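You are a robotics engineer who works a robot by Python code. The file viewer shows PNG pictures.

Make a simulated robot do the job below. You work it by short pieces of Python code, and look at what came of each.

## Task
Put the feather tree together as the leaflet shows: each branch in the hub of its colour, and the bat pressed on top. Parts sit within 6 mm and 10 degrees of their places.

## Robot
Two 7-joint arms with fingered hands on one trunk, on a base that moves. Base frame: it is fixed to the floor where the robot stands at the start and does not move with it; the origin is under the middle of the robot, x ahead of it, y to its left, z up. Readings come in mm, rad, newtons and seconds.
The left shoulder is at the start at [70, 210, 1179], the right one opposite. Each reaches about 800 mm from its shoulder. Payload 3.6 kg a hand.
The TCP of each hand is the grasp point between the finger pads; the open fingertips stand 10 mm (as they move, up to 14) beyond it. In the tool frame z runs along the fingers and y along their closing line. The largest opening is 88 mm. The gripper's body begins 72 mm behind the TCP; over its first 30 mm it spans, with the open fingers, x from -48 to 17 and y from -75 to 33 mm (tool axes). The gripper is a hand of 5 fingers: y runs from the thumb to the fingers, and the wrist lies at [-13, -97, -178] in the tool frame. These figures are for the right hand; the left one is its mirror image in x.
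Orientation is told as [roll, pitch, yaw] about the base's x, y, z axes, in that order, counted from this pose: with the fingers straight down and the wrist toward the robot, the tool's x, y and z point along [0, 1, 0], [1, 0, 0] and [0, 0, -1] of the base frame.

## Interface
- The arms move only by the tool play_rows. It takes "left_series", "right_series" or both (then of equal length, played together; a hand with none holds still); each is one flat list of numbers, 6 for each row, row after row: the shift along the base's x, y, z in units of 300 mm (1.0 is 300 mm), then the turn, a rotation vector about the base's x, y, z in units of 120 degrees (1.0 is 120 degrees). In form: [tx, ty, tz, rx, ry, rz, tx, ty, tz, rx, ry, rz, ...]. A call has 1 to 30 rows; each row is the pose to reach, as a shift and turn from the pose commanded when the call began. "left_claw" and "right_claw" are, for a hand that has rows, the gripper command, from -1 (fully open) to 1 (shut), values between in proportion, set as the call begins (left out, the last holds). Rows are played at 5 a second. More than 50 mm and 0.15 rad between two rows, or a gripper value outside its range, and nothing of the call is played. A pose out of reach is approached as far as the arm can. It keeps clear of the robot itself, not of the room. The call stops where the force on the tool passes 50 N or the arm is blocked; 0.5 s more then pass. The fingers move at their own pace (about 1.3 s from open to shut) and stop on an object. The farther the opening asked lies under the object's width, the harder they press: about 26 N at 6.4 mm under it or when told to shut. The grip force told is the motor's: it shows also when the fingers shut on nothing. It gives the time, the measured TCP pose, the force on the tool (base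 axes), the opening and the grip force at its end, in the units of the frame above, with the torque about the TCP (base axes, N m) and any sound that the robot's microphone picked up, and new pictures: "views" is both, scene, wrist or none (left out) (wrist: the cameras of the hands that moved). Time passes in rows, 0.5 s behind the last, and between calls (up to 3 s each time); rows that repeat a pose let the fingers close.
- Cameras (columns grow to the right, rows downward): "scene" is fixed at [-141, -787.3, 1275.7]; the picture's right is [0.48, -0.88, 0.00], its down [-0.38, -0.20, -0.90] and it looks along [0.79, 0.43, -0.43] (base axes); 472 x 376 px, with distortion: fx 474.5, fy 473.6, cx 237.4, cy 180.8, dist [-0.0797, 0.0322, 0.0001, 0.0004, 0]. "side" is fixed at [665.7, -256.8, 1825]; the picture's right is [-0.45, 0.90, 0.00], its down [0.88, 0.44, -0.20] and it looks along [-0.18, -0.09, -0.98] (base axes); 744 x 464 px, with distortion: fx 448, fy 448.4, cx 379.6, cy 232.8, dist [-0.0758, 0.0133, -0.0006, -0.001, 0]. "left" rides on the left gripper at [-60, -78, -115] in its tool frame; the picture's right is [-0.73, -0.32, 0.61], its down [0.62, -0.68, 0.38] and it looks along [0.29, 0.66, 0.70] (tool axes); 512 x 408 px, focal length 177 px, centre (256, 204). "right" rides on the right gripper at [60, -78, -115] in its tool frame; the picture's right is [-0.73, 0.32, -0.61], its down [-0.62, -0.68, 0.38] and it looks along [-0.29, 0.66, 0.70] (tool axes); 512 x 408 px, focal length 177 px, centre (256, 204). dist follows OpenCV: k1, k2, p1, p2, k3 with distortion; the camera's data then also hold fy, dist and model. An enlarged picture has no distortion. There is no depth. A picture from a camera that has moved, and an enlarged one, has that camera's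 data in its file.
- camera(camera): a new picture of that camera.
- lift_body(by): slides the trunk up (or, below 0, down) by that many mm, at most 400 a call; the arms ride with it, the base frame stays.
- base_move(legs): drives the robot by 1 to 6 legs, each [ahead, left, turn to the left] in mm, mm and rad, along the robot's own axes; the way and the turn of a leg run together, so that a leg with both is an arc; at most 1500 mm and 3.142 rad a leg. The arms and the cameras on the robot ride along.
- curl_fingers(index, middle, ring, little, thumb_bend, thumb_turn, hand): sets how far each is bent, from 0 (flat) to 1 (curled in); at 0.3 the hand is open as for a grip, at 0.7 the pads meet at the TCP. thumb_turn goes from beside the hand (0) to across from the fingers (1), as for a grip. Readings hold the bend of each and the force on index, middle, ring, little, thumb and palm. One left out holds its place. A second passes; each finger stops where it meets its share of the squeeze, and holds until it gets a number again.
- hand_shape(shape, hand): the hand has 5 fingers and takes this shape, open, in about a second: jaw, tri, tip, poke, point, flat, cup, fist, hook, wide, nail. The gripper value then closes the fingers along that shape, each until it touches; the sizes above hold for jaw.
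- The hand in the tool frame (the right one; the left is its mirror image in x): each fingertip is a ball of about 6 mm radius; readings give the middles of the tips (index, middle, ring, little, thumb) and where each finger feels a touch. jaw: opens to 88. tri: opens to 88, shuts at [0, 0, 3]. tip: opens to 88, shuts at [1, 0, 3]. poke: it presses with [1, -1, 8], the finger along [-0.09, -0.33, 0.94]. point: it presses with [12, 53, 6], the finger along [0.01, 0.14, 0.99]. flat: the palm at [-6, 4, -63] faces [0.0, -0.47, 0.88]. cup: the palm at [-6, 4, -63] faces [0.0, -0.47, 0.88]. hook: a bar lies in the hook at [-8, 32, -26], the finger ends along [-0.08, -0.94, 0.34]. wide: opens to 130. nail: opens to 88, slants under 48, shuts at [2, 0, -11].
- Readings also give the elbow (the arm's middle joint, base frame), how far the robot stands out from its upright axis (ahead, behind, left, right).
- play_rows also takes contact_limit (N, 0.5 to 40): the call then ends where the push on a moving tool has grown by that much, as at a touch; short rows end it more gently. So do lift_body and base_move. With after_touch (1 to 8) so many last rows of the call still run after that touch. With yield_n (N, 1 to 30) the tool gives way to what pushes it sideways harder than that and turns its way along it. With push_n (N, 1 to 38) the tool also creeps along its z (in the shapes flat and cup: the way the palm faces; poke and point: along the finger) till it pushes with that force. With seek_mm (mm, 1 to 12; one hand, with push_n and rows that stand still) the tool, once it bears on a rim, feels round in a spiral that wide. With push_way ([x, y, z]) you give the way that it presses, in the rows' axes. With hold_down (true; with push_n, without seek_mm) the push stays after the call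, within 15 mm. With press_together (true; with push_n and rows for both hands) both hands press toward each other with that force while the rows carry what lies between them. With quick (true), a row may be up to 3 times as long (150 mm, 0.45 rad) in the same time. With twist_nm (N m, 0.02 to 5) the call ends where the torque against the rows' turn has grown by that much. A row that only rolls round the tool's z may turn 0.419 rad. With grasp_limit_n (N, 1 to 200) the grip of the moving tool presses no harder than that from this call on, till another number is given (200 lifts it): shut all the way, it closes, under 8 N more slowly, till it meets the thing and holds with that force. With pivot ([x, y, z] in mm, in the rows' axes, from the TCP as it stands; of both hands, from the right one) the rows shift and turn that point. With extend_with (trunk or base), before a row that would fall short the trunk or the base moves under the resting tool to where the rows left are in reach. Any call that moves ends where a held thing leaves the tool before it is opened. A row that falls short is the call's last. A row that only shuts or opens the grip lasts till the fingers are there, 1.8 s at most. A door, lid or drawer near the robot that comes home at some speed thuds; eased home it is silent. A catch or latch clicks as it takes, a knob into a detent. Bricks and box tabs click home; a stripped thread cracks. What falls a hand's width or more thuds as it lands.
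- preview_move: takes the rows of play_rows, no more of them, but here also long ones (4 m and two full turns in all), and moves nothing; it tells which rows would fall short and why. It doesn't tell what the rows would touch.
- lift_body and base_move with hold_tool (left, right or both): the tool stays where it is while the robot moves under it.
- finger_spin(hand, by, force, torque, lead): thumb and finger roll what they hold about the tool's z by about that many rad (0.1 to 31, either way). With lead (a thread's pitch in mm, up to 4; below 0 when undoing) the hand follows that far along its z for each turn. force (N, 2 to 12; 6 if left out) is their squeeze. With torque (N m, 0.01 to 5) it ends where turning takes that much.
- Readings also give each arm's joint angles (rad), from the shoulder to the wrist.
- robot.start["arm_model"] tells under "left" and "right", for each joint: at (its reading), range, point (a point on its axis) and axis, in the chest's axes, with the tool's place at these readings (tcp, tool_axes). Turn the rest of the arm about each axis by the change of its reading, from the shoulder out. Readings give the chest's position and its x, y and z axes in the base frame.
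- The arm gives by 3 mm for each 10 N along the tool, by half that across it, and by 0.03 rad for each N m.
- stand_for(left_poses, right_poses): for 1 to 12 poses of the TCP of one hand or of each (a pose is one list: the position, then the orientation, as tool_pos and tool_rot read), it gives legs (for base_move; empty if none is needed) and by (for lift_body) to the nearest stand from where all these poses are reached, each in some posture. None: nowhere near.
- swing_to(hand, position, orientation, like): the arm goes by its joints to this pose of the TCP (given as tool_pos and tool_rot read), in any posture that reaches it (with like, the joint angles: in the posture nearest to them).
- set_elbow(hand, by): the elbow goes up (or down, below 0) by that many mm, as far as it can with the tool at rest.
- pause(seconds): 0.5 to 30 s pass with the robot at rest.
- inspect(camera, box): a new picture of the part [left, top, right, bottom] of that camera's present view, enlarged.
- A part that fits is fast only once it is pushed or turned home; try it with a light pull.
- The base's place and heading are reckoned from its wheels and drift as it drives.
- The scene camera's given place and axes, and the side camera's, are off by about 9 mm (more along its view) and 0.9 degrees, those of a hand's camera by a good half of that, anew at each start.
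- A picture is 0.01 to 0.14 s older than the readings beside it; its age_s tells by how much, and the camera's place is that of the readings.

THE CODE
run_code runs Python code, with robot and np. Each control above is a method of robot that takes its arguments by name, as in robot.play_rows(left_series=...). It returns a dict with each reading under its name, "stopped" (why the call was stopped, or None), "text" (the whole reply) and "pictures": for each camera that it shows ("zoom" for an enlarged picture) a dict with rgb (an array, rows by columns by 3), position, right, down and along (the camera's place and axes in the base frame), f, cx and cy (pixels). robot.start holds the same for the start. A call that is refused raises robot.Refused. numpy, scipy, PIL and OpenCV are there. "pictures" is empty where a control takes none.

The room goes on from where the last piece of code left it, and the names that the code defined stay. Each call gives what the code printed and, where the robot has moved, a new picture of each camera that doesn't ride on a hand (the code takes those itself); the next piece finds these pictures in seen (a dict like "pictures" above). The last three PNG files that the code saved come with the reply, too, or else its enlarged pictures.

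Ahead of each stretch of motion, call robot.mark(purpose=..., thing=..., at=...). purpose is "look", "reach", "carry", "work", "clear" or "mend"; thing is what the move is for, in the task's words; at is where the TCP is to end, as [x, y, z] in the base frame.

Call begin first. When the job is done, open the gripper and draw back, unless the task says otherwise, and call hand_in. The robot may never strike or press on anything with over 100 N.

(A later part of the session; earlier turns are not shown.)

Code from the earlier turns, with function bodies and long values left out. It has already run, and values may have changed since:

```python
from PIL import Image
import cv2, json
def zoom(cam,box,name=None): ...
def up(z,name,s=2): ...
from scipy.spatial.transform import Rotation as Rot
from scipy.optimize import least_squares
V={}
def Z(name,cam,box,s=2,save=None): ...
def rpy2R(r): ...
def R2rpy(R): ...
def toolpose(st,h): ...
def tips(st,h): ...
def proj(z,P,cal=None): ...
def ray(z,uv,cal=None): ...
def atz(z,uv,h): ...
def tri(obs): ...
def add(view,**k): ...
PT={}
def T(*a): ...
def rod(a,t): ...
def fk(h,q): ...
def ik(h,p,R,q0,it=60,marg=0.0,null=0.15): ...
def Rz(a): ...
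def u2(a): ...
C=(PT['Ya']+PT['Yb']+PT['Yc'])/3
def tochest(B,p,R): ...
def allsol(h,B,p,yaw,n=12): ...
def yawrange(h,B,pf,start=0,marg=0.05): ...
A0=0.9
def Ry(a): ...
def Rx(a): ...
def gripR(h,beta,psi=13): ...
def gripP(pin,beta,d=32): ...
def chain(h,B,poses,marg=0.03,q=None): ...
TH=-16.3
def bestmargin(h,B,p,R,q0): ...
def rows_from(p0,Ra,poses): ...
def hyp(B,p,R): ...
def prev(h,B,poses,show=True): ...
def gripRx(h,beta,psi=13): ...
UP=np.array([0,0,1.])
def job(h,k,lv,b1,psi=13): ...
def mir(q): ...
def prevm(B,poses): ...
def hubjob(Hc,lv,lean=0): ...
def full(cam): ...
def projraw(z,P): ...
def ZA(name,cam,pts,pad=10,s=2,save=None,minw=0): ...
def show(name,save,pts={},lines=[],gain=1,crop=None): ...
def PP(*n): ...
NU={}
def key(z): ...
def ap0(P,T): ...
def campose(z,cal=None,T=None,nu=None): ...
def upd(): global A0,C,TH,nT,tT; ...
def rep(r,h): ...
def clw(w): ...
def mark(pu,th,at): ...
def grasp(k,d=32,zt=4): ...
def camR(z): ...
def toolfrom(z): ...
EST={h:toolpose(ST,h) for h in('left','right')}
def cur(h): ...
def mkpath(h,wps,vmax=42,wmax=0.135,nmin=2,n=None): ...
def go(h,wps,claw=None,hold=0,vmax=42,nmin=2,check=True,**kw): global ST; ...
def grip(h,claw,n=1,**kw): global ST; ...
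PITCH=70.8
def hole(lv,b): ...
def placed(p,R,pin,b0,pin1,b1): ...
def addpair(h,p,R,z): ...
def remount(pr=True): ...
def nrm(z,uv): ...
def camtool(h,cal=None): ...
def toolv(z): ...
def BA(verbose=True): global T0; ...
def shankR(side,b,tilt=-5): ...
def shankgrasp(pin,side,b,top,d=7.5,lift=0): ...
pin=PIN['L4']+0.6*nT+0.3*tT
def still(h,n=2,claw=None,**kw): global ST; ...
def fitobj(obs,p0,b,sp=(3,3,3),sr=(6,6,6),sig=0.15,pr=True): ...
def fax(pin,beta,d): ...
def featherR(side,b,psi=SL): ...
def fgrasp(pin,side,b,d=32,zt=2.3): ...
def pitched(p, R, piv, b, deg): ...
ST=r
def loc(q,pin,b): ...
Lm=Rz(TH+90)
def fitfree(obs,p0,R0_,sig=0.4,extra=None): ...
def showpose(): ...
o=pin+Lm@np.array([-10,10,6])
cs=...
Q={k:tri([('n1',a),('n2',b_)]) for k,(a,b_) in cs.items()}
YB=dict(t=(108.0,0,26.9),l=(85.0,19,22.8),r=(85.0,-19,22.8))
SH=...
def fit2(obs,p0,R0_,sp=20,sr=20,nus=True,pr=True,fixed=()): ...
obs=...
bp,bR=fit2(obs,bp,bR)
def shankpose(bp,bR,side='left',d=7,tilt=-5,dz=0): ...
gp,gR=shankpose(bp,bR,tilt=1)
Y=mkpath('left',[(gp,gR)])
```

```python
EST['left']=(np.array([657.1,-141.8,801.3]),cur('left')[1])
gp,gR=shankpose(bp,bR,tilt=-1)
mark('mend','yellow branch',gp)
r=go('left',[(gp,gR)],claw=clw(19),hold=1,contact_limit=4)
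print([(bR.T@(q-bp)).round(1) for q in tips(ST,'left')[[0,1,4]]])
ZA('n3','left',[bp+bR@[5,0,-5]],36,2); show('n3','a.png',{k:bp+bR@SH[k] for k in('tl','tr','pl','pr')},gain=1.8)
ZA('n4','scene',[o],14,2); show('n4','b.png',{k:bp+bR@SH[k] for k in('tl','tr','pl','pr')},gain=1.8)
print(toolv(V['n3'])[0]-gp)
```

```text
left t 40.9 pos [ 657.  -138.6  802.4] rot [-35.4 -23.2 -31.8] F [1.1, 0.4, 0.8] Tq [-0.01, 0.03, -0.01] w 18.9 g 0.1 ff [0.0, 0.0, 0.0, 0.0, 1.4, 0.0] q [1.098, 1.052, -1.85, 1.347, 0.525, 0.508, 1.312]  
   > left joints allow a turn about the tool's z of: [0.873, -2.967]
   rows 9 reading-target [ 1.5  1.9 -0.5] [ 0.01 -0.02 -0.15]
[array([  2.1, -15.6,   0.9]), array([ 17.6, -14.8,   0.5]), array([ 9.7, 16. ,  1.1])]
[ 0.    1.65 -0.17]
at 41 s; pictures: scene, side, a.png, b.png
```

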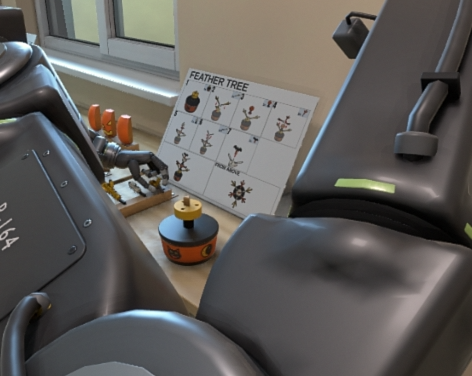

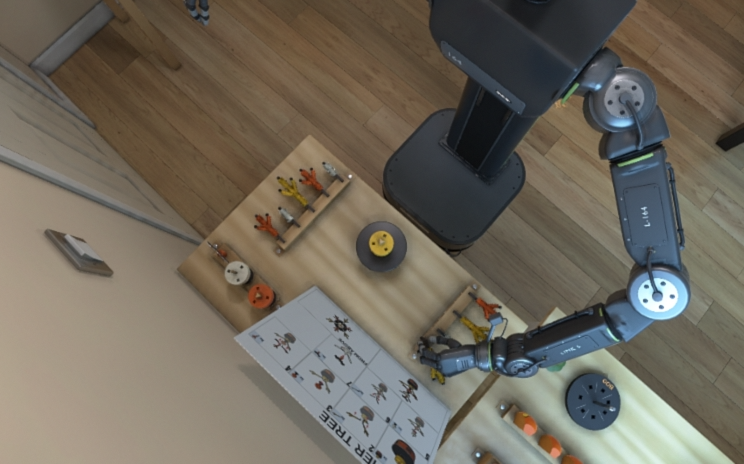

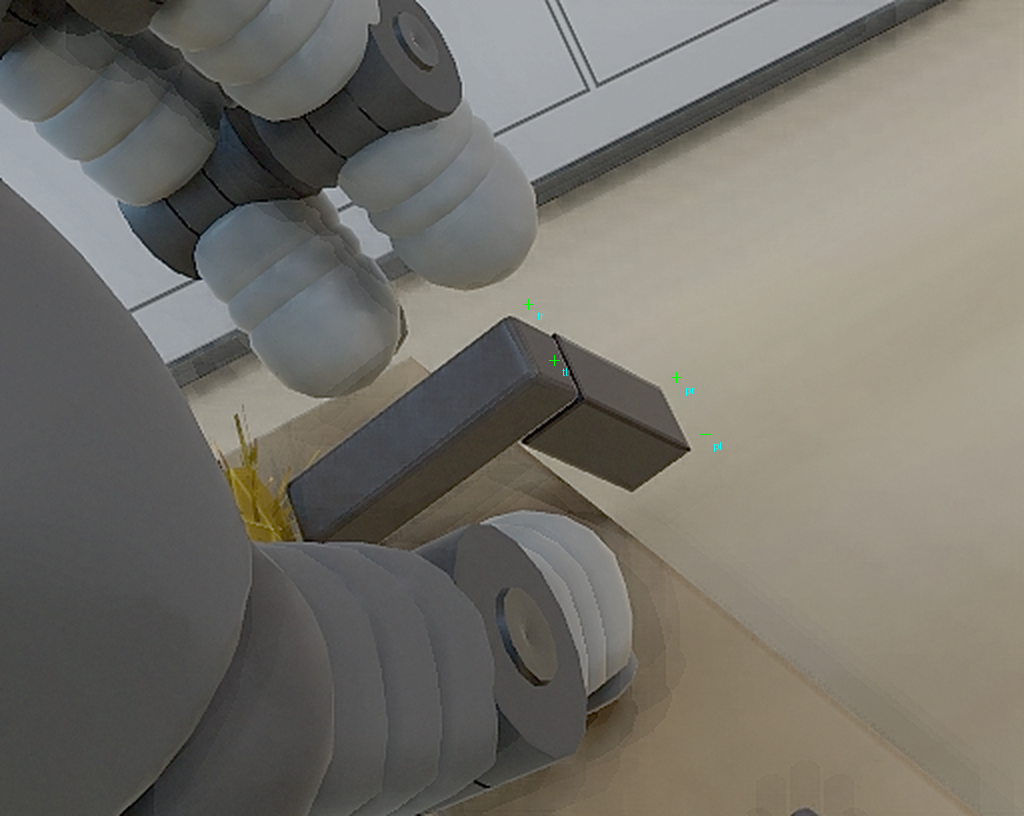

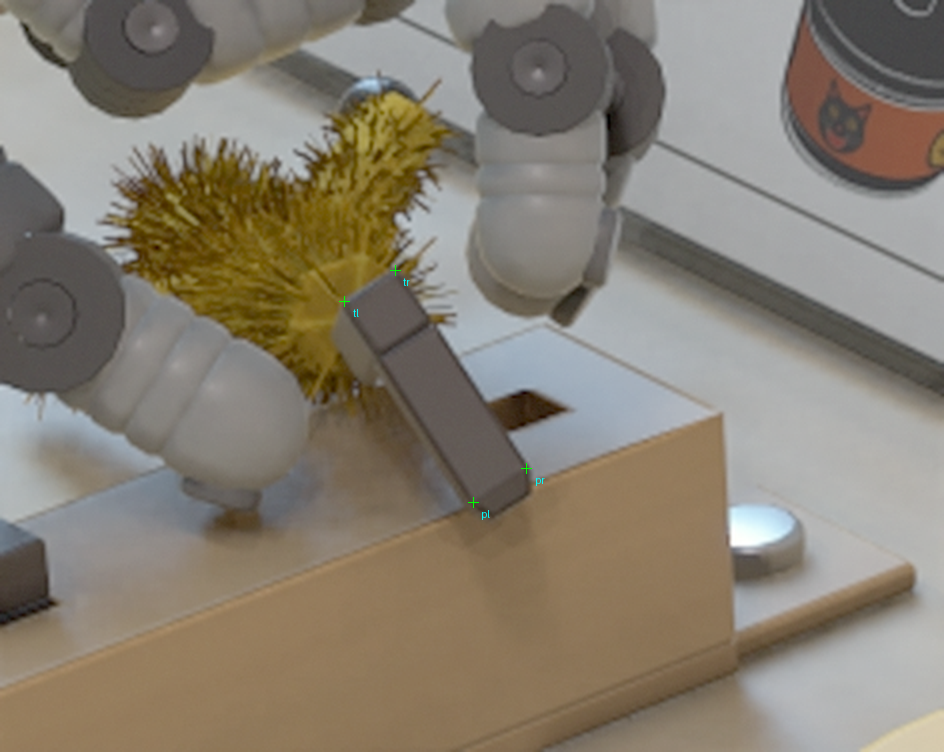

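```python
_=fit2([('n3','tr',(510,316)),('n3','tl',(534,375)),('n3','pl',(690,449)),('n3','pr',(661,388)),('n3','pol',(632,491)),('n3','jol',(523,441)),('n3','jl',(582,399)),('n3','fr',(287,486))],bp,bR,sp=0.05,sr=0.1)
print('tool',toolv(V['n3'])[0]-gp)
for n,a,b_ in[('index',(468,220),(535,236)),('middle',(326,325),(530,256))]: print(n,bR.T@(tri([('n3',a),('n4',b_)])-bp))
pv,Rv=toolv(V['n3']); ft=np.array(ST['left_fingertips'])
for i in(0,1,4): q=pv+Rv@ft[i]; print(bR.T@(q-bp),proj(V['n4'],q),proj(V['n3'],q))
```

```text
origin [ 651.06 -145.86  805.03] yaw,pitch(tip down),roll [ 42.7   32.17 -26.74] sd [0.05 0.05 0.05 0.1  0.1  0.1 ] 
  res/sig [-0.1  1.   0.4  0.1 -0.6 -0.  -0.3  1.5  0.9 -1.1 -0.2 -1.1 -1.3 -1.1  1.6  0.6]
tool [-0.1  -0.39 -0.19]
index [ -1.14 -14.67  -1.1 ]
middle [ 13.94 -15.28  -1.11]
[ -0.34 -15.52  -0.46] [539.3 224.6] [452.75 216.82]
[ 15.16 -14.78  -0.87] [523.76 256.35] [316.05 339.94]
[ 7.27 16.06 -0.26] [225.42 425.41] [521.16 626.57]
at 41 s; pictures: none, as the robot has not moved
```

```python
r=still('left',2,claw=1,grasp_limit_n=8)
ZA('n3','left',[bp+bR@[5,0,-5]],36,2); show('n3','a.png',gain=1.8)
ZA('n4','scene',[o],14,2); show('n4','b.png',{k:bp+bR@SH[k] for k in('tl','tr','pl','pr')},gain=1.8)
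```

```text
left t 42.6 pos [ 657.1 -138.8  802. ] rot [-35.5 -23.4 -31.9] F [-0.3, -1.0, -0.6] Tq [0.0, -0.01, 0.02] w 2.0 g 8.2 ff [3.4, 3.4, 0.0, 0.0, 6.8, 0.0] q [1.096, 1.052, -1.847, 1.347, 0.529, 0.506, 1.309]  
   > left joints allow a turn about the tool's z of: [0.873, -2.967]
   tips [[-7.5, 6.1, 2.8], [7.5, 5.3, 3.2], [21.0, -6.2, -51.1], [31.2, -7.2, -56.2], [0.1, -7.4, 1.9]] touch [[-7.4, 2.3, 3.1], [6.9, 1.7, 3.1], None, None, [0.3, -2.0, 3.0]] meanF [0.04, 0.05, 0.16]
at 43 s; pictures: scene, side, a.png, b.png
```

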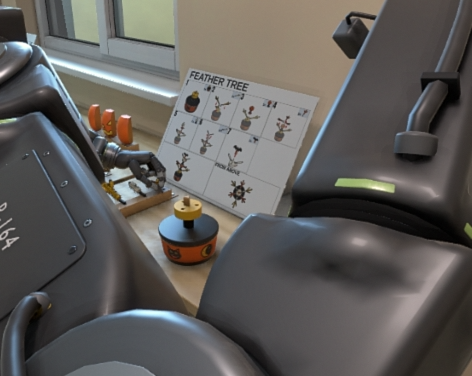

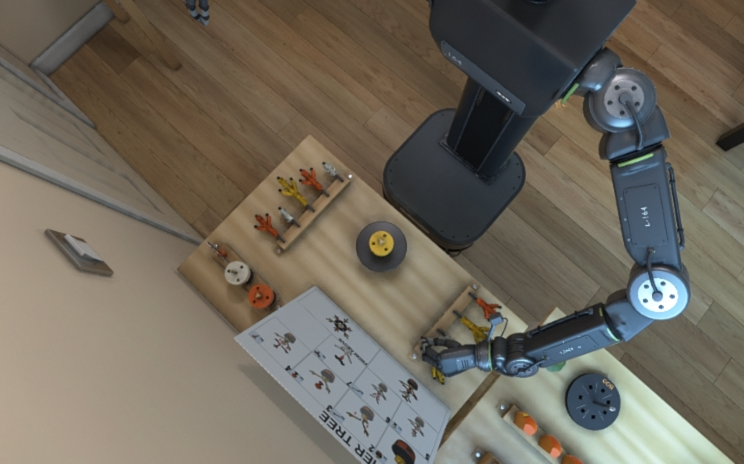

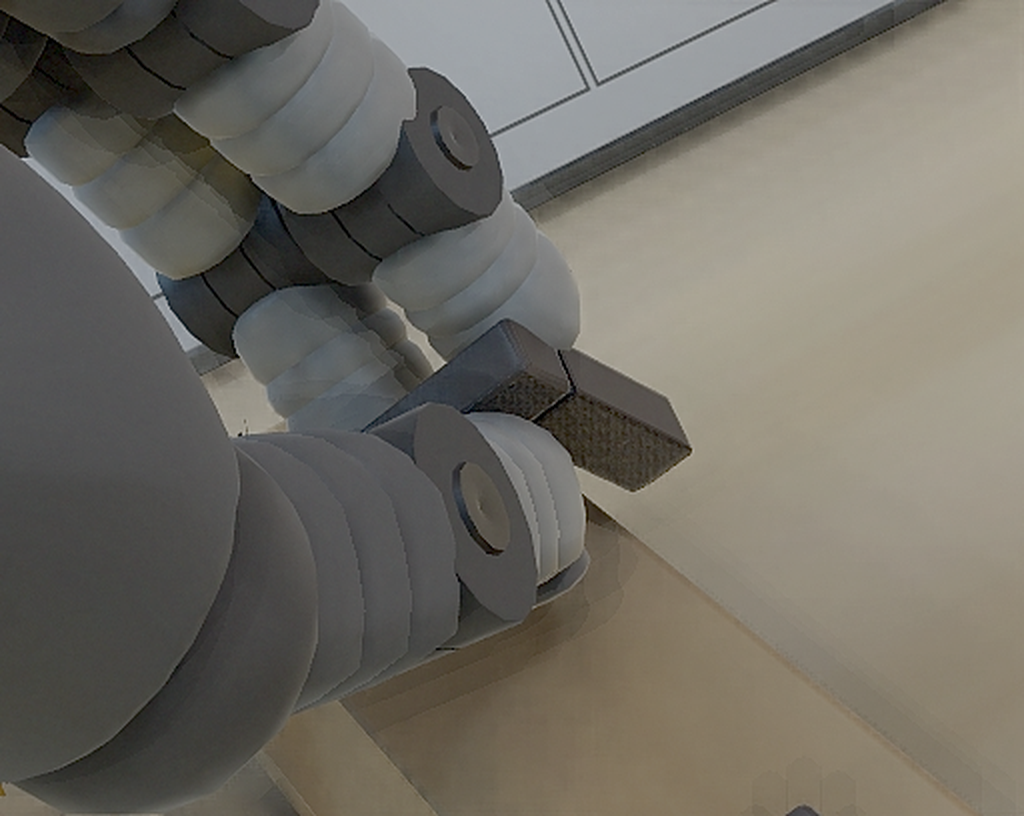

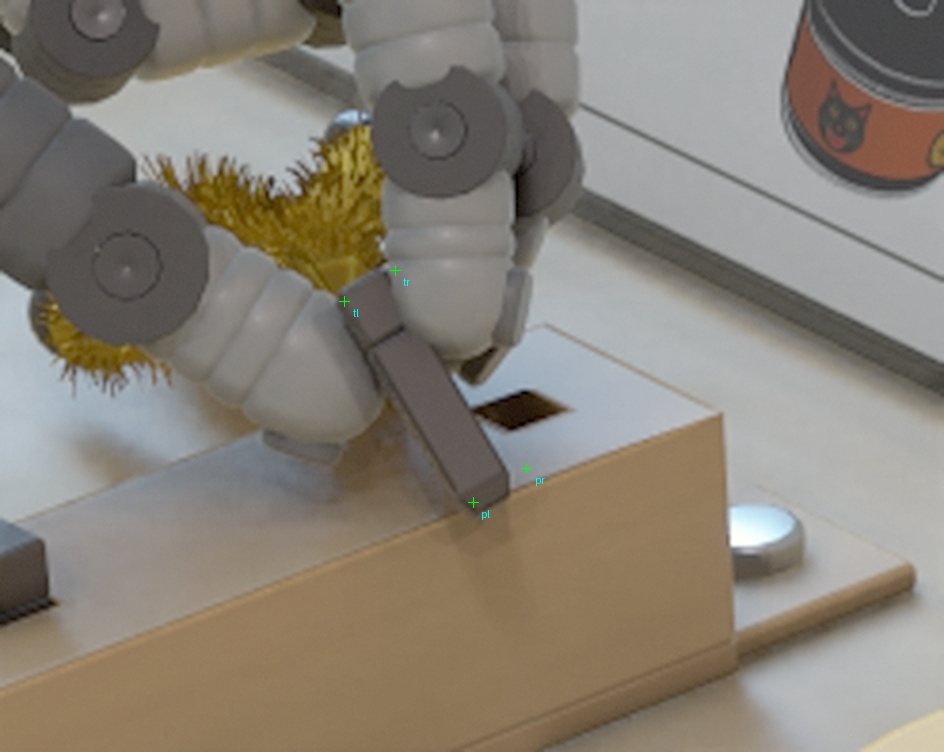

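```python
def rel(p,R,bp,bR): return R.T@(bp-p),R.T@bR
def toolfor(hold,bp,bR): 
    R=bR@hold[1].T; return bp-R@hold[0],R
EST['left']=(toolv(V['n3'])[0]*0+cur('left')[0],cur('left')[1])
HOLD=rel(*cur('left'),bp,bR); print(HOLD[0],HOLD[1])
p,R=cur('left'); b1=60+A0
pm,Rm=toolfor(HOLD,bp+np.array([-6,-8,42]),Rz(50)@Ry(12)@Rx(-10))
mark('carry','yellow branch',toolfor(HOLD,hole(0,b1),Rz(b1))[0])
V['n3old']=V['n3']
r=go('left',[(p+12*UP,R,6),(pm,Rm,8)],hold=1)
print(r['left_fingertips'],r.get('left_touch'))
def ZT(name,h,pt,pad,save,gain=1.8):
    t,Rc=camtool(h); q=(np.array(pt)-t)@Rc; u,v=176.7*q[:2]/q[2]+[256,204]
    z=Z(name,h,[int(u-pad*1.25),int(v-pad),int(u+pad*1.25),int(v+pad)],2); z['ep']=1
    if save: show(name,save,gain=gain)
    return z
ZT('n5','left',(-5,0,12),36,'a.png')
bq,bRq=cur('left')[0]+cur('left')[1]@HOLD[0],cur('left')[1]@HOLD[1]
ZA('n6','scene',[bq+[0,0,-5]],14,2); show('n6','b.png',{k:bq+bRq@SH[k] for k in('tl','tr','pl','pr')},gain=1.8)
show('n5','a.png',{k:toolv(V['n5'])[0]+toolv(V['n5'])[1]@(HOLD[0]+HOLD[1]@SH[k]) for k in('tl','tr','pl','pr','pol')},gain=1.8)
```

```text
[-7.   0.   2.1] [[ 1.   -0.   -0.  ]
 [ 0.   -1.    0.02]
 [ 0.   -0.02 -1.  ]]
left t 45.0 pos [ 651.1 -148.5  847.8] rot [-12.1 -10.5 -37.9] F [-0.6, -0.8, -0.7] Tq [0.0, 0.01, -0.01] w 3.0 g 8.4 ff [3.1, 2.8, 0.0, 0.0, 5.9, 0.0] q [1.775, 1.018, -2.442, 1.737, 0.288, -0.044, 1.595]  
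   > left joints allow a turn about the tool's z of: [1.745, -2.967]
   rows 9 reading-target [ 1.7 -0.5  0.2] [ 0.22  0.17 -0.17]
[[-7.5, 6.1, 2.8], [7.5, 5.3, 3.2], [20.5, -4.2, -55.3], [31.1, -5.1, -59.1], [0.1, -7.4, 1.9]] [[-7.0, 1.8, 3.0], [6.7, 1.5, 2.8], None, None, [-0.2, -1.6, 2.4]]
at 45 s; pictures: scene, side, b.png, a.png
```

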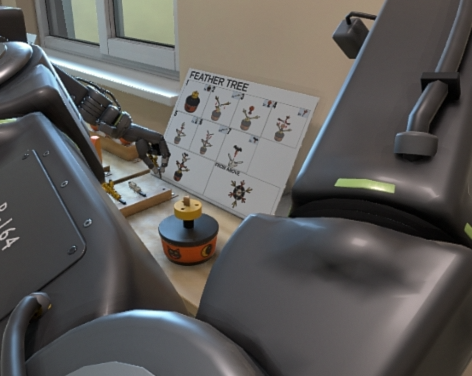

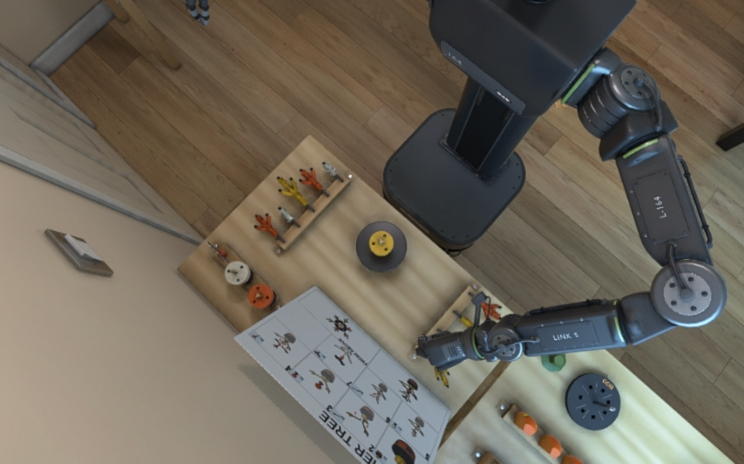

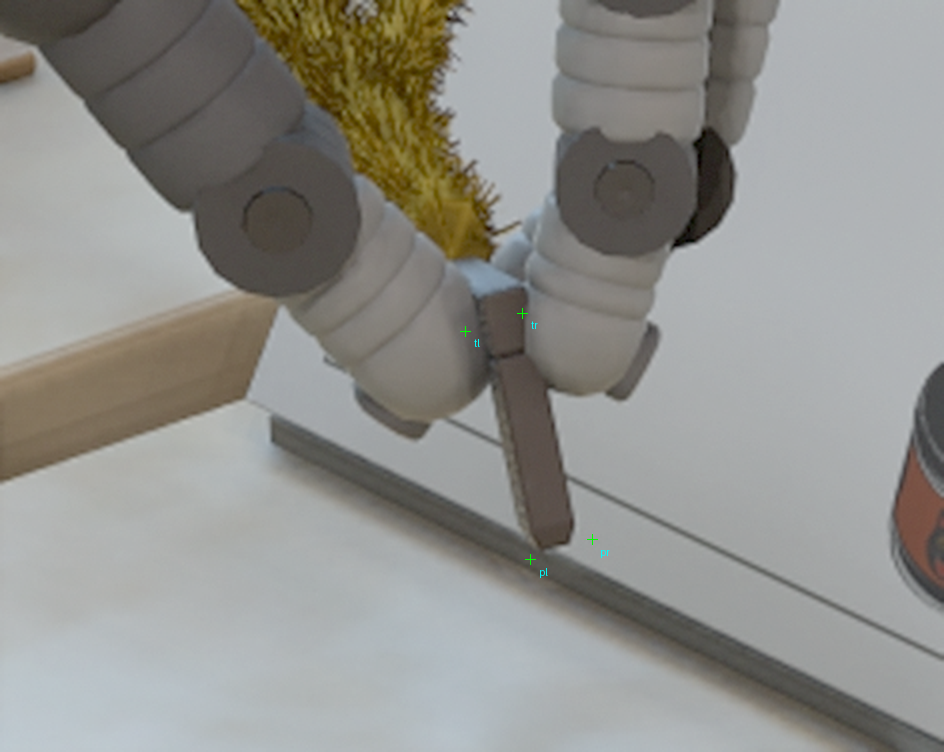

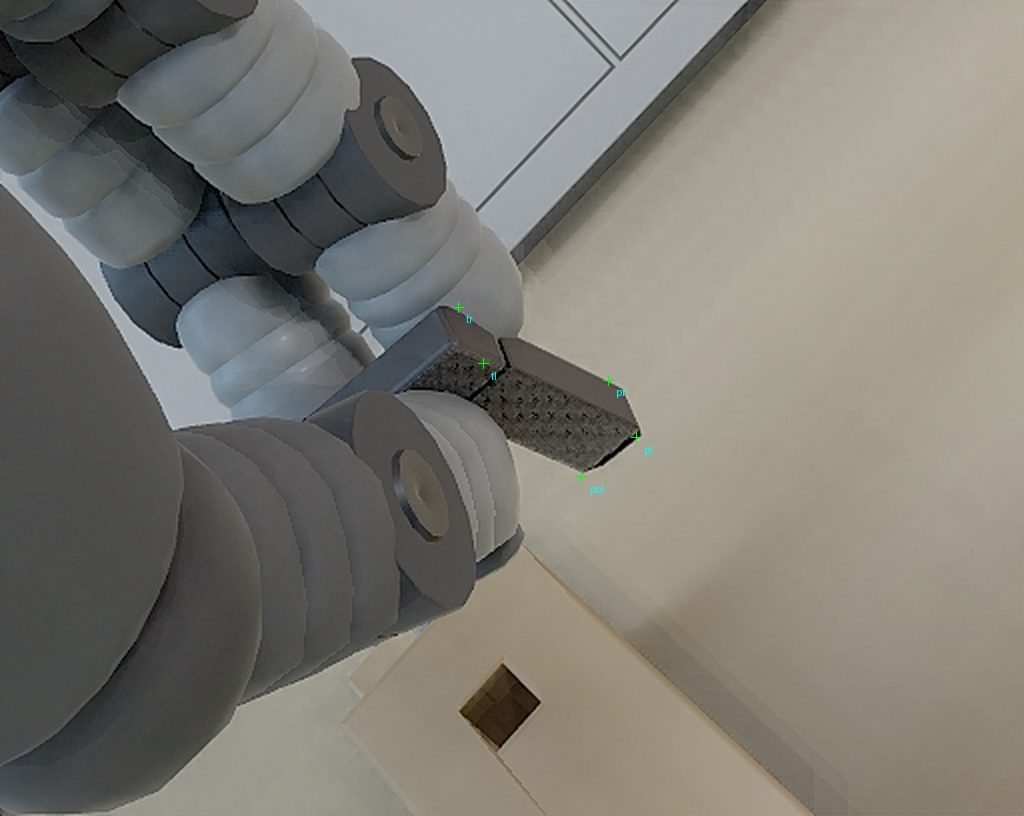

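```python
def fit3(obs,p0,R0_,sp=5,sr=8,pr=True,nsig=0.8):
    # like fit2, with the drawn narrowing of the held branch as an unknown
    ks=sorted({key(V[o[0]]) for o in obs if V[o[0]]['cam'] in('left','right')})
    def pose(x): return p0+x[:3],R0_@Rot.from_rotvec(x[3:6],degrees=True).as_matrix()
    def f(x):
        p,R=pose(x); r=[x[:3]/sp,x[3:6]/sr,[x[6]/0.3]]; nu=dict(NU)
        for i,k in enumerate(ks): nu[k]=x[7+6*i:13+6*i]*[1,1,1,.001,.001,.001]; r.append(x[7+6*i:13+6*i]/[nsig,nsig,nsig,1.5,1.5,1.5])
        for o in obs:
            v,m,uv=o[:3]; sg=o[3] if len(o)>3 else 0.2
            if isinstance(m,str) and m in PT: P=PT[m]
            else: P=p+R@(np.array(YB[m] if isinstance(m,str) and m in YB else SH[m] if isinstance(m,str) else m,float)*[1,0.75+x[6],1])
            c,Rc=campose(V[v],None,None,nu); q=(P-c)@Rc; r.append((q[:2]-nrm(V[v],uv)*q[2])/sg)
        return np.concatenate(r)
    s=least_squares(f,np.zeros(7+6*len(ks))); p,R=pose(s.x); J=np.linalg.inv(s.jac.T@s.jac); sd=np.sqrt(np.diag(J))[:6]
    for i,k in enumerate(ks): NU[k]=s.x[7+6*i:13+6*i]*[1,1,1,.001,.001,.001]
    if pr: print('origin',p,'tip',p+R@SH['pt'],'yaw,pitch(tip down),roll',Rot.from_matrix(R).as_euler('ZYX',degrees=True),'narrow',round(0.75+s.x[6],2),'sd',sd,'\n  res/sig',s.fun[7+6*len(ks):].round(1))
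    return p,R
bp,bR=fit3([('n5','tr',(443,305)),('n5','tl',(456,343)),('n5','jr',(504,337)),('n5','pr',(624,390)),('n5','pl',(640,433)),('n5','pol',(585,471)),('n5','LcFO',(341,722)),
 ('n6','tr',(522,287)),('n6','tl',(478,296)),('n6','jr',(524,351)),('n6','jl',(492,358)),('n6','pr',(571,517)),('n6','cr',(571,541)),('n6','cl',(540,548))],bq,bRq)
pv,Rv=toolv(V['n5']); print('tool',pv,cur('left')[0]); H2=rel(pv,Rv,bp,bR); print(H2[0],Rot.from_matrix(HOLD[1].T@H2[1]).as_rotvec(degrees=True))
```

```text
origin [ 645.22 -154.33  849.66] tip [ 643.23 -159.62  830.68] yaw,pitch(tip down),roll [46.94 15.39 -6.27] narrow 0.65 sd [0.26 0.2  0.16 0.37 0.56 2.04] 
  res/sig [ 1.6  1.5  1.5  1.4 -3.  -2.4 -0.3  0.4 -0.5 -1.3 -0.2 -1.1  0.9  1.1 -2.   0.2  0.4  0.1  3.3 -1.4 -0.3 -0.4 -0.2  2.3 -1.8  0.3 -0.7  0.2]
tool [ 650.8  -149.43  847.23] [ 649.43 -148.04  847.59]
[-7.68 -0.95 -1.06] [ 4.24  3.86 -2.48]
at 45 s; pictures: none, as the robot has not moved
```

```python
V['n5old']=V['n5']; V['n6old']=V['n6']
r=robot.pause(seconds=1.0); ST=r; rep(r,'left'); print(r['left_fingertips'],r.get('left_touch'))
ZT('n5','left',(-5,0,12),36,None)
ZA('n6','scene',[bq+[0,0,-5]],14,2)
def flick(a,b,save,gain=1.8):
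    A=cv2.cvtColor(V[a]['rgb'],cv2.COLOR_RGB2GRAY);B=cv2.cvtColor(V[b]['rgb'],cv2.COLOR_RGB2GRAY)
    im=(255*(np.dstack([A,B,B])/255.)**(1/gain)).astype(np.uint8); Image.fromarray(im).resize((im.shape[1]*2,im.shape[0]*2),Image.LANCZOS).save(save)
flick('n5old','n5','a.png'); flick('n6old','n6','b.png')
```

```text
left t 46.0 pos [ 651.4 -148.3  848.1] rot [-12.1 -10.5 -37.9] F [0.2, -0.3, 0.3] Tq [0.03, -0.01, 0.0] w 3.4 g 7.9 ff [3.1, 2.8, 0.1, 0.0, 5.9, 0.1] q [1.78, 1.018, -2.447, 1.735, 0.29, -0.042, 1.595]  
[[-7.5, 6.1, 2.8], [7.1, 4.8, 2.3], [22.1, -3.7, -55.0], [31.1, -4.9, -60.5], [-1.0, -6.1, 2.1]] [[-6.9, 2.1, 3.1], [6.7, 0.7, 2.3], None, None, [-0.9, -2.7, 1.6]]
at 46 s; pictures: scene, side, a.png, b.png
```

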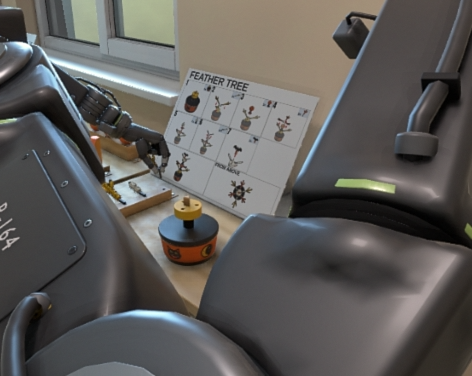

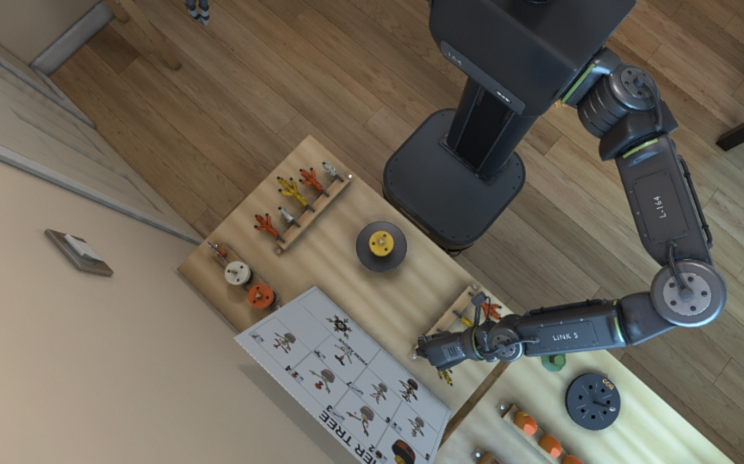

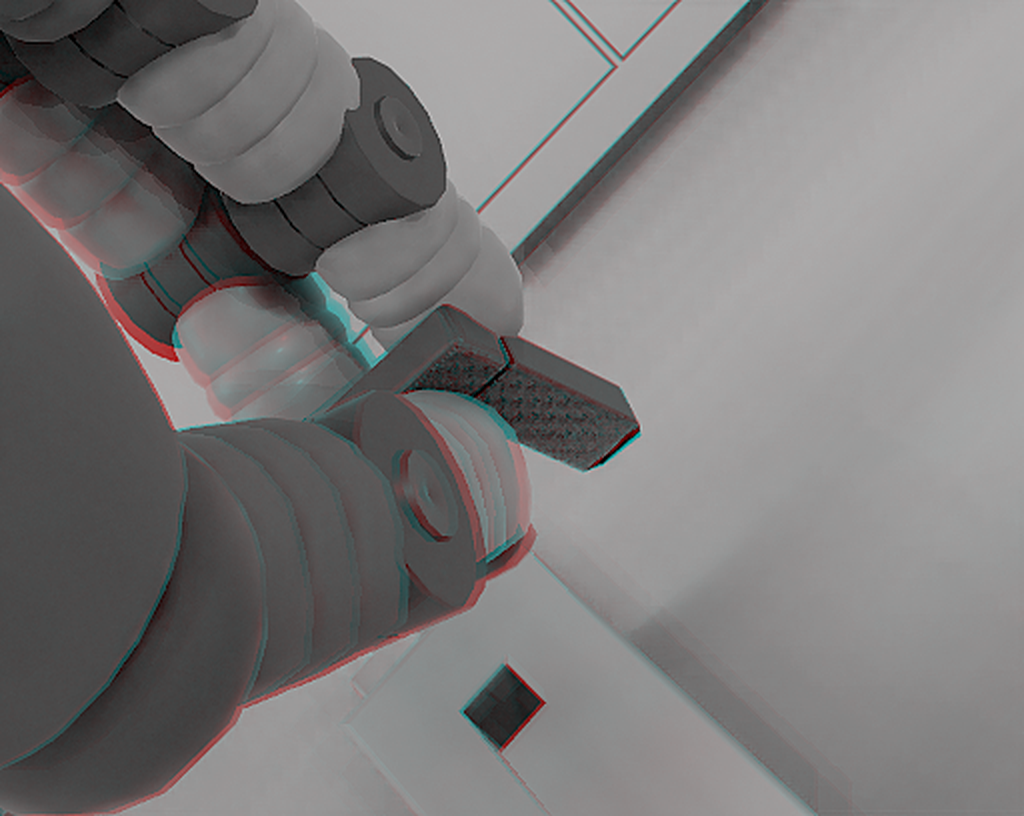

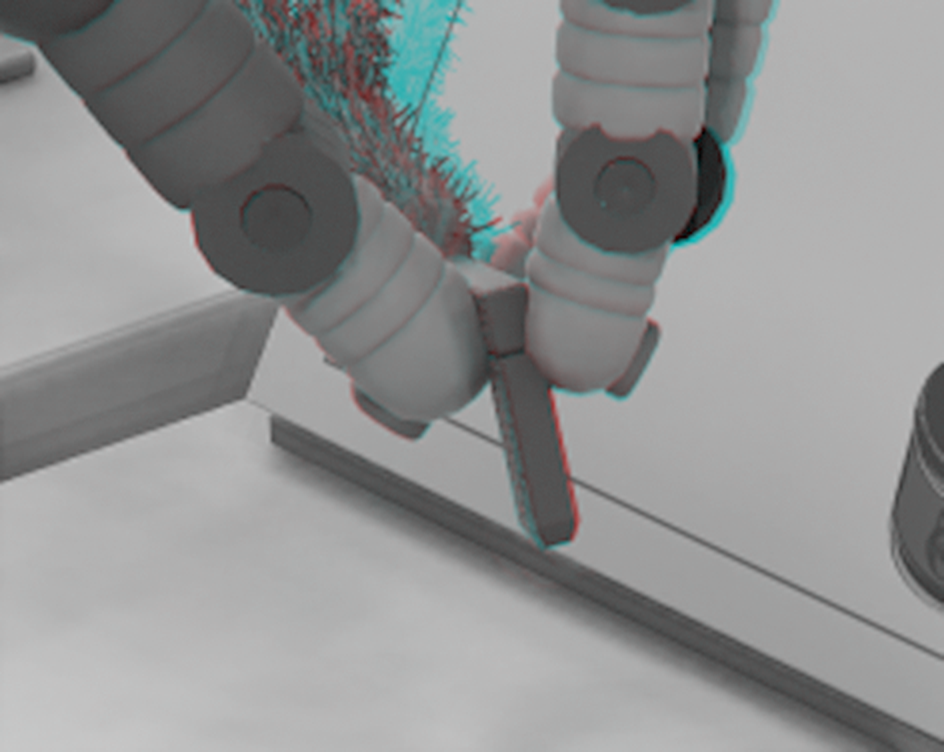

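```python
HOLD=(np.array([-7.6,-0.6,0.3]),H2[1]@Rz(3.5))
EST['left']=((toolpose(ST,'left')[0]+toolv(V['n5'])[0])/2,cur('left')[1])
TOP=C[2]
def over(b,h,lv=0): return np.r_[(C+17*u2(b))[:2],TOP+PITCH*lv+19.8+h]
pt,Rt=toolfor(HOLD,over(b1,8),Rz(b1)); p,R=cur('left')
r=go('left',[(p+np.array([-25,-30,45]),Rt),(pt+np.array([18,28,14]),Rt,30),(pt,Rt,16)])
print(r['left_fingertips'],r.get('left_touch'))
def held(h): p,R=cur(h); return p+R@HOLD[0],R@HOLD[1]
bq,bRq=held('left')
ZA('i1','left',PP('Ya','Yb','Yc')+[bq],14,2); show('i1','a.png',{k:PT[k] for k in('Ya','Yb','Yc')},gain=1.5)
ZA('i1s','scene',[bq+[0,0,-14]],14,2); show('i1s','b.png',{k:PT[k] for k in('Ya','Yb','Yc')},gain=1.6)
ZA('i1t','side',[C,bq+bRq@YB['t']],22,1); show('i1t','c.png',gain=1.2)
```

```text
left t 49.0 pos [ 517.6 -303.6  894.5] rot [  3.7  -5.3 -30.3] F [-0.5, -0.1, -0.6] Tq [0.01, 0.0, 0.01] w 3.8 g 7.7 ff [2.8, 2.6, 0.0, 0.0, 5.3, 0.1] q [1.658, 0.6, -2.091, 2.225, 0.527, -1.208, 1.702]  
   > left joints allow a turn about the tool's z of: [0.873, -1.745]
   rows 13 reading-target [-2.8  1.4 -0.6] [-0.07  0.09 -0.12]
[[-7.4, 5.3, 3.4], [8.2, 5.9, 2.1], [22.1, -3.7, -55.0], [31.1, -4.9, -60.5], [1.0, -6.6, 2.4]] [[-6.9, 0.6, 3.1], [8.2, 2.2, 2.1], None, None, [0.1, -1.9, 2.1]]
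at 49 s; pictures: scene, side, a.png, b.png, c.png
```

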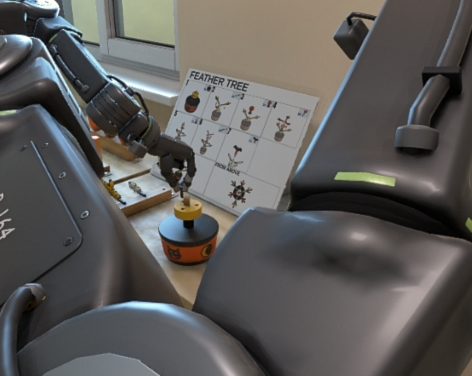

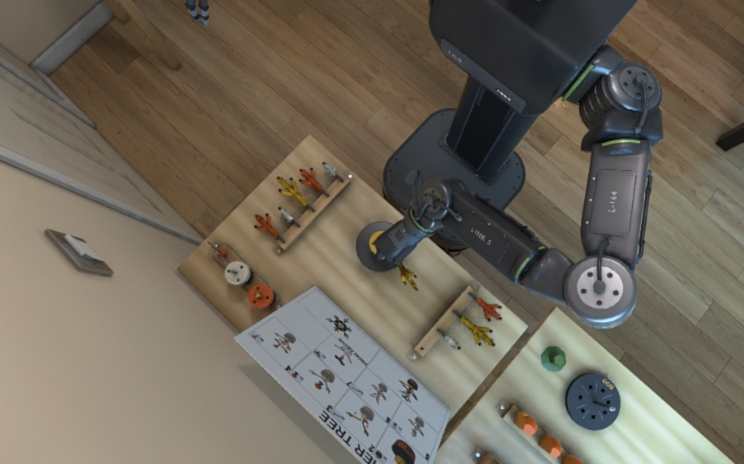

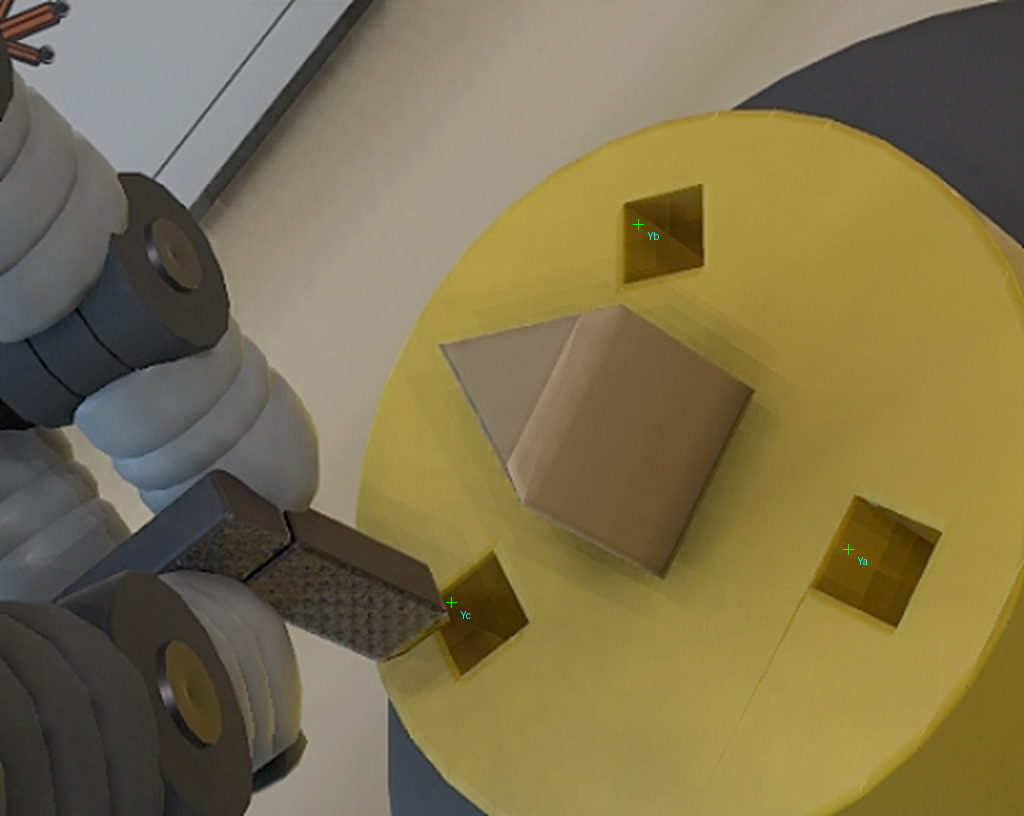

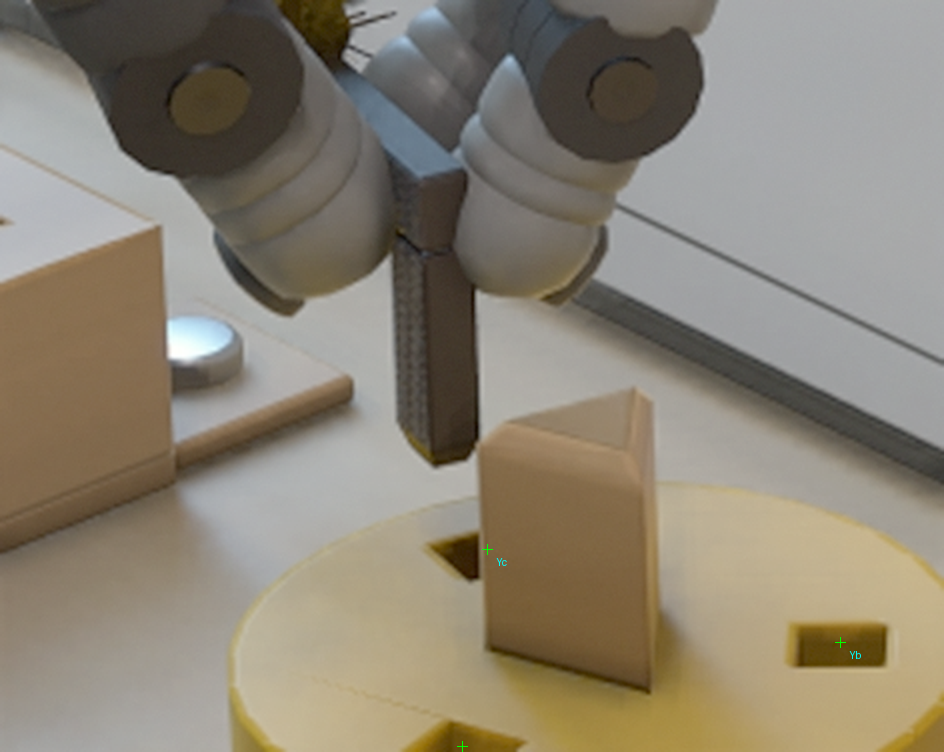

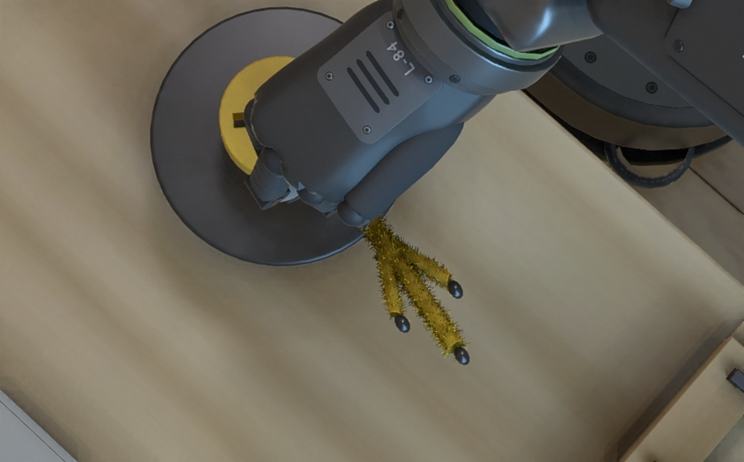

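```python
bp,bR=fit3([('i1','Yb',(663,235),.1),('i1','Ya',(876,561),.1),('i1','Yc',(477,614),.15),('i1','tr',(218,469)),('i1','tl',(233,510)),('i1','jr',(286,510)),('i1','jl',(291,540)),('i1','pr',(430,568)),('i1','pl',(447,614)),('i1','pol',(380,660)),('i1','jol',(245,581)),
 ('i1s','tr',(465,169)),('i1s','tl',(417,181)),('i1s','jl',(422,253)),('i1s','jol',(396,232)),('i1s','pl',(432,452)),('i1s','pol',(398,426)),('i1s','pr',(479,441)),('i1s','cl',(435,466)),('i1s','cr',(470,459)),
 ('i1t','t',(461,355),1.),('i1t','l',(455,289),1.),('i1t','r',(401,323),1.)],bq,bRq)
print('target',over(b1,8),b1,'tip rel hole',Rz(b1).T@(bp+bR@SH['pt']-(C+17*u2(b1))))
pv,Rv=toolv(V['i1']); print('tool',pv,cur('left')[0],toolpose(ST,'left')[0]); print(rel(pv,Rv,bp,bR)[0])
```

```text
origin [ 513.15 -309.74  894.94] tip [ 512.95 -309.79  875.14] yaw,pitch(tip down),roll [58.4   0.4   0.41] narrow 0.63 sd [0.2  0.12 0.13 0.36 0.39 0.37] 
  res/sig [ 0.2  0.3  0.2  0.3 -0.1  0.1  1.1  0.8  1.   1.2 -2.2 -4.2  1.2  0.2 -0.1 -0.3  0.2 -1.1  1.7 -1.  -4.1  2.8 -0.3  2.1  1.5  1.2  0.5  0.4 -1.3
 -2.5 -0.2  0.1  0.7 -1.4 -0.7  0.3 -0.2  0.6 -1.4  0.5  0.1  0.3 -0.3  0.3  0.5 -0.1]
target [ 516.14 -311.31  894.23] 61.082042139350825 tip rel hole [-0.21  3.53  8.71]
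tool [ 517.38 -304.13  894.63] [ 520.39 -305.03  895.08] [ 517.6 -303.6  894.5]
[-6.94 -0.82 -0.83]
at 49 s; pictures: none, as the robot has not moved
```

```python
def moveheld(h,bp,bR,np_,nR):
    p,R=cur(h); Q=nR@bR.T; return np_+Q@(p-bp),Q@R
EST['left']=(pv,cur('left')[1])
pt,Rt=moveheld('left',bp,bR,over(b1,2.2),Rz(b1))
r=go('left',[(pt,Rt)],nmin=3)
print(r['left_fingertips'],r.get('left_touch'))
def lookins(h,b,lv,names,hgt,tag='i2',scene=True):
    bq,bRq=over(b,hgt,lv),Rz(b)
    ZA(tag,h,[PT[k] for k in names]+[bq],12,2); 
    if scene: ZA(tag+'s','scene',[bq+[0,0,-14]],13,2); show(tag+'s','b.png',{k:bq+bRq@(np.array(SH[k])*[1,.63,1]) for k in('tl','tr','pl','pr')},gain=1.6)
    show(tag,'a.png',gain=1.5); return bq,bRq
bq,bRq=lookins('left',b1,0,['Ya','Yb','Yc'],2.2)
```

```text
left t 50.0 pos [ 520.2 -305.5  887.8] rot [  4.2  -5.4 -27.6] F [-0.3, -0.9, -1.1] Tq [-0.03, 0.04, -0.05] w 1.4 g 8.0 ff [3.1, 2.9, 0.0, 0.0, 6.0, 0.0] q [1.634, 0.574, -2.084, 2.199, 0.524, -1.251, 1.733]  
   > left joints allow a turn about the tool's z of: [1.047, -1.745]
   rows 3 reading-target [ 0.1  0.  -0.4] [ 0.14  0.25 -0.11]
[[-7.4, 5.3, 3.4], [8.2, 5.9, 2.1], [22.1, -3.7, -55.0], [31.1, -4.9, -60.5], [-0.4, -6.9, 2.6]] [[-7.2, 0.3, 3.0], [7.6, 2.3, 2.8], None, None, [-0.1, -2.4, 2.3]]
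at 50 s; pictures: scene, side, b.png, a.png
```

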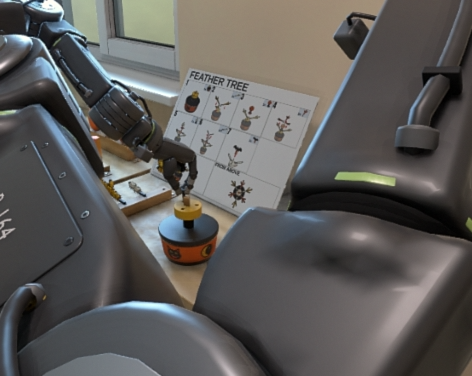

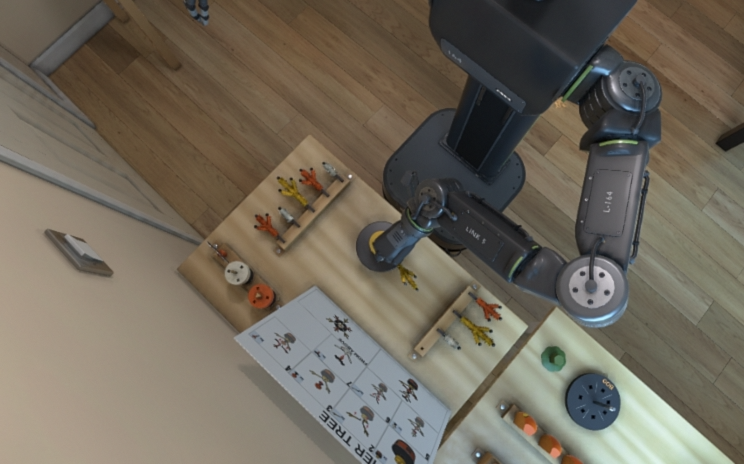

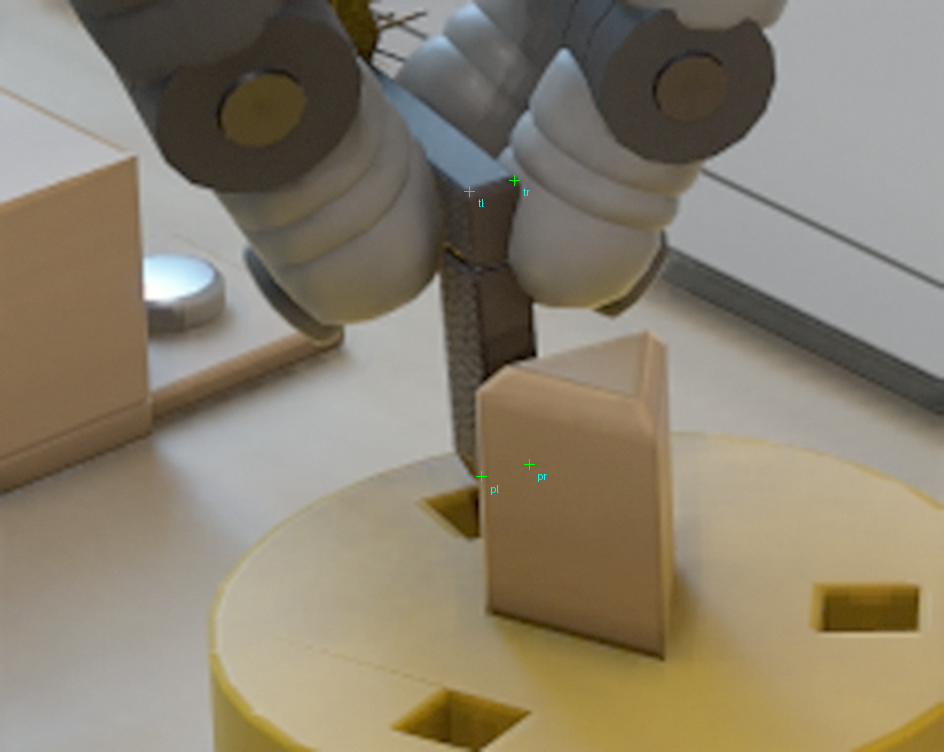

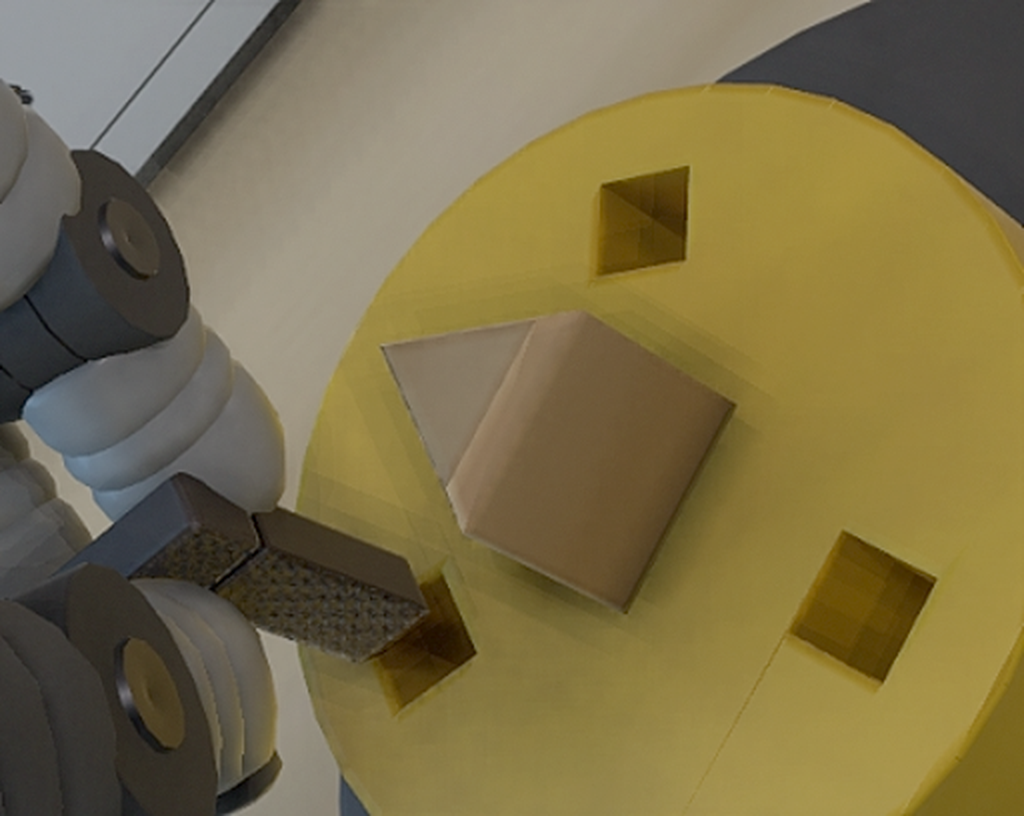

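```python
bp,bR=fit3([('i2','Yb',(642,223),.1),('i2','Ya',(862,610),.1),('i2','Yc',(419,644),.15),('i2','tr',(181,473)),('i2','tl',(195,520)),('i2','jr',(254,513)),('i2','jl',(260,548)),('i2','pr',(410,566)),('i2','pl',(429,613)),('i2','pol',(358,662)),('i2','jol',(213,590)),
 ('i2s','tr',(517,178)),('i2s','tl',(467,190)),('i2s','jl',(474,268)),('i2s','jol',(443,248)),('i2s','pol',(455,450))],bq,bRq,sr=3)
print('tip rel hole',Rz(b1).T@(bp+bR@SH['pt']-(C+17*u2(b1))))
pv,Rv=toolv(V['i2']); print('tool',pv,cur('left')[0],toolpose(ST,'left')[0]); print(rel(pv,Rv,bp,bR)[0])
```

```text
origin [ 516.06 -311.52  888.25] tip [ 516.17 -312.15  868.46] yaw,pitch(tip down),roll [59.92  1.43 -1.17] narrow 0.59 sd [0.25 0.14 0.17 0.46 0.47 1.3 ] 
  res/sig [ 0.1  0.3  0.1 -0.3 -0.4 -0.7  1.1  1.3  1.4  0.4 -1.9 -3.5  1.1 -0.4  0.6  0.6  0.4 -0.1  1.8 -0.2 -4.6  2.5 -1.1  1.6  1.4  1.3  0.7  0.2 -0.8
 -3.   0.4 -0.1]
tip rel hole [-0.72 -0.43  2.03]
tool [ 520.86 -305.78  887.77] [ 520.11 -305.51  888.18] [ 520.2 -305.5  887.8]
[-7.24 -1.55 -1.15]
at 50 s; pictures: none, as the robot has not moved
```

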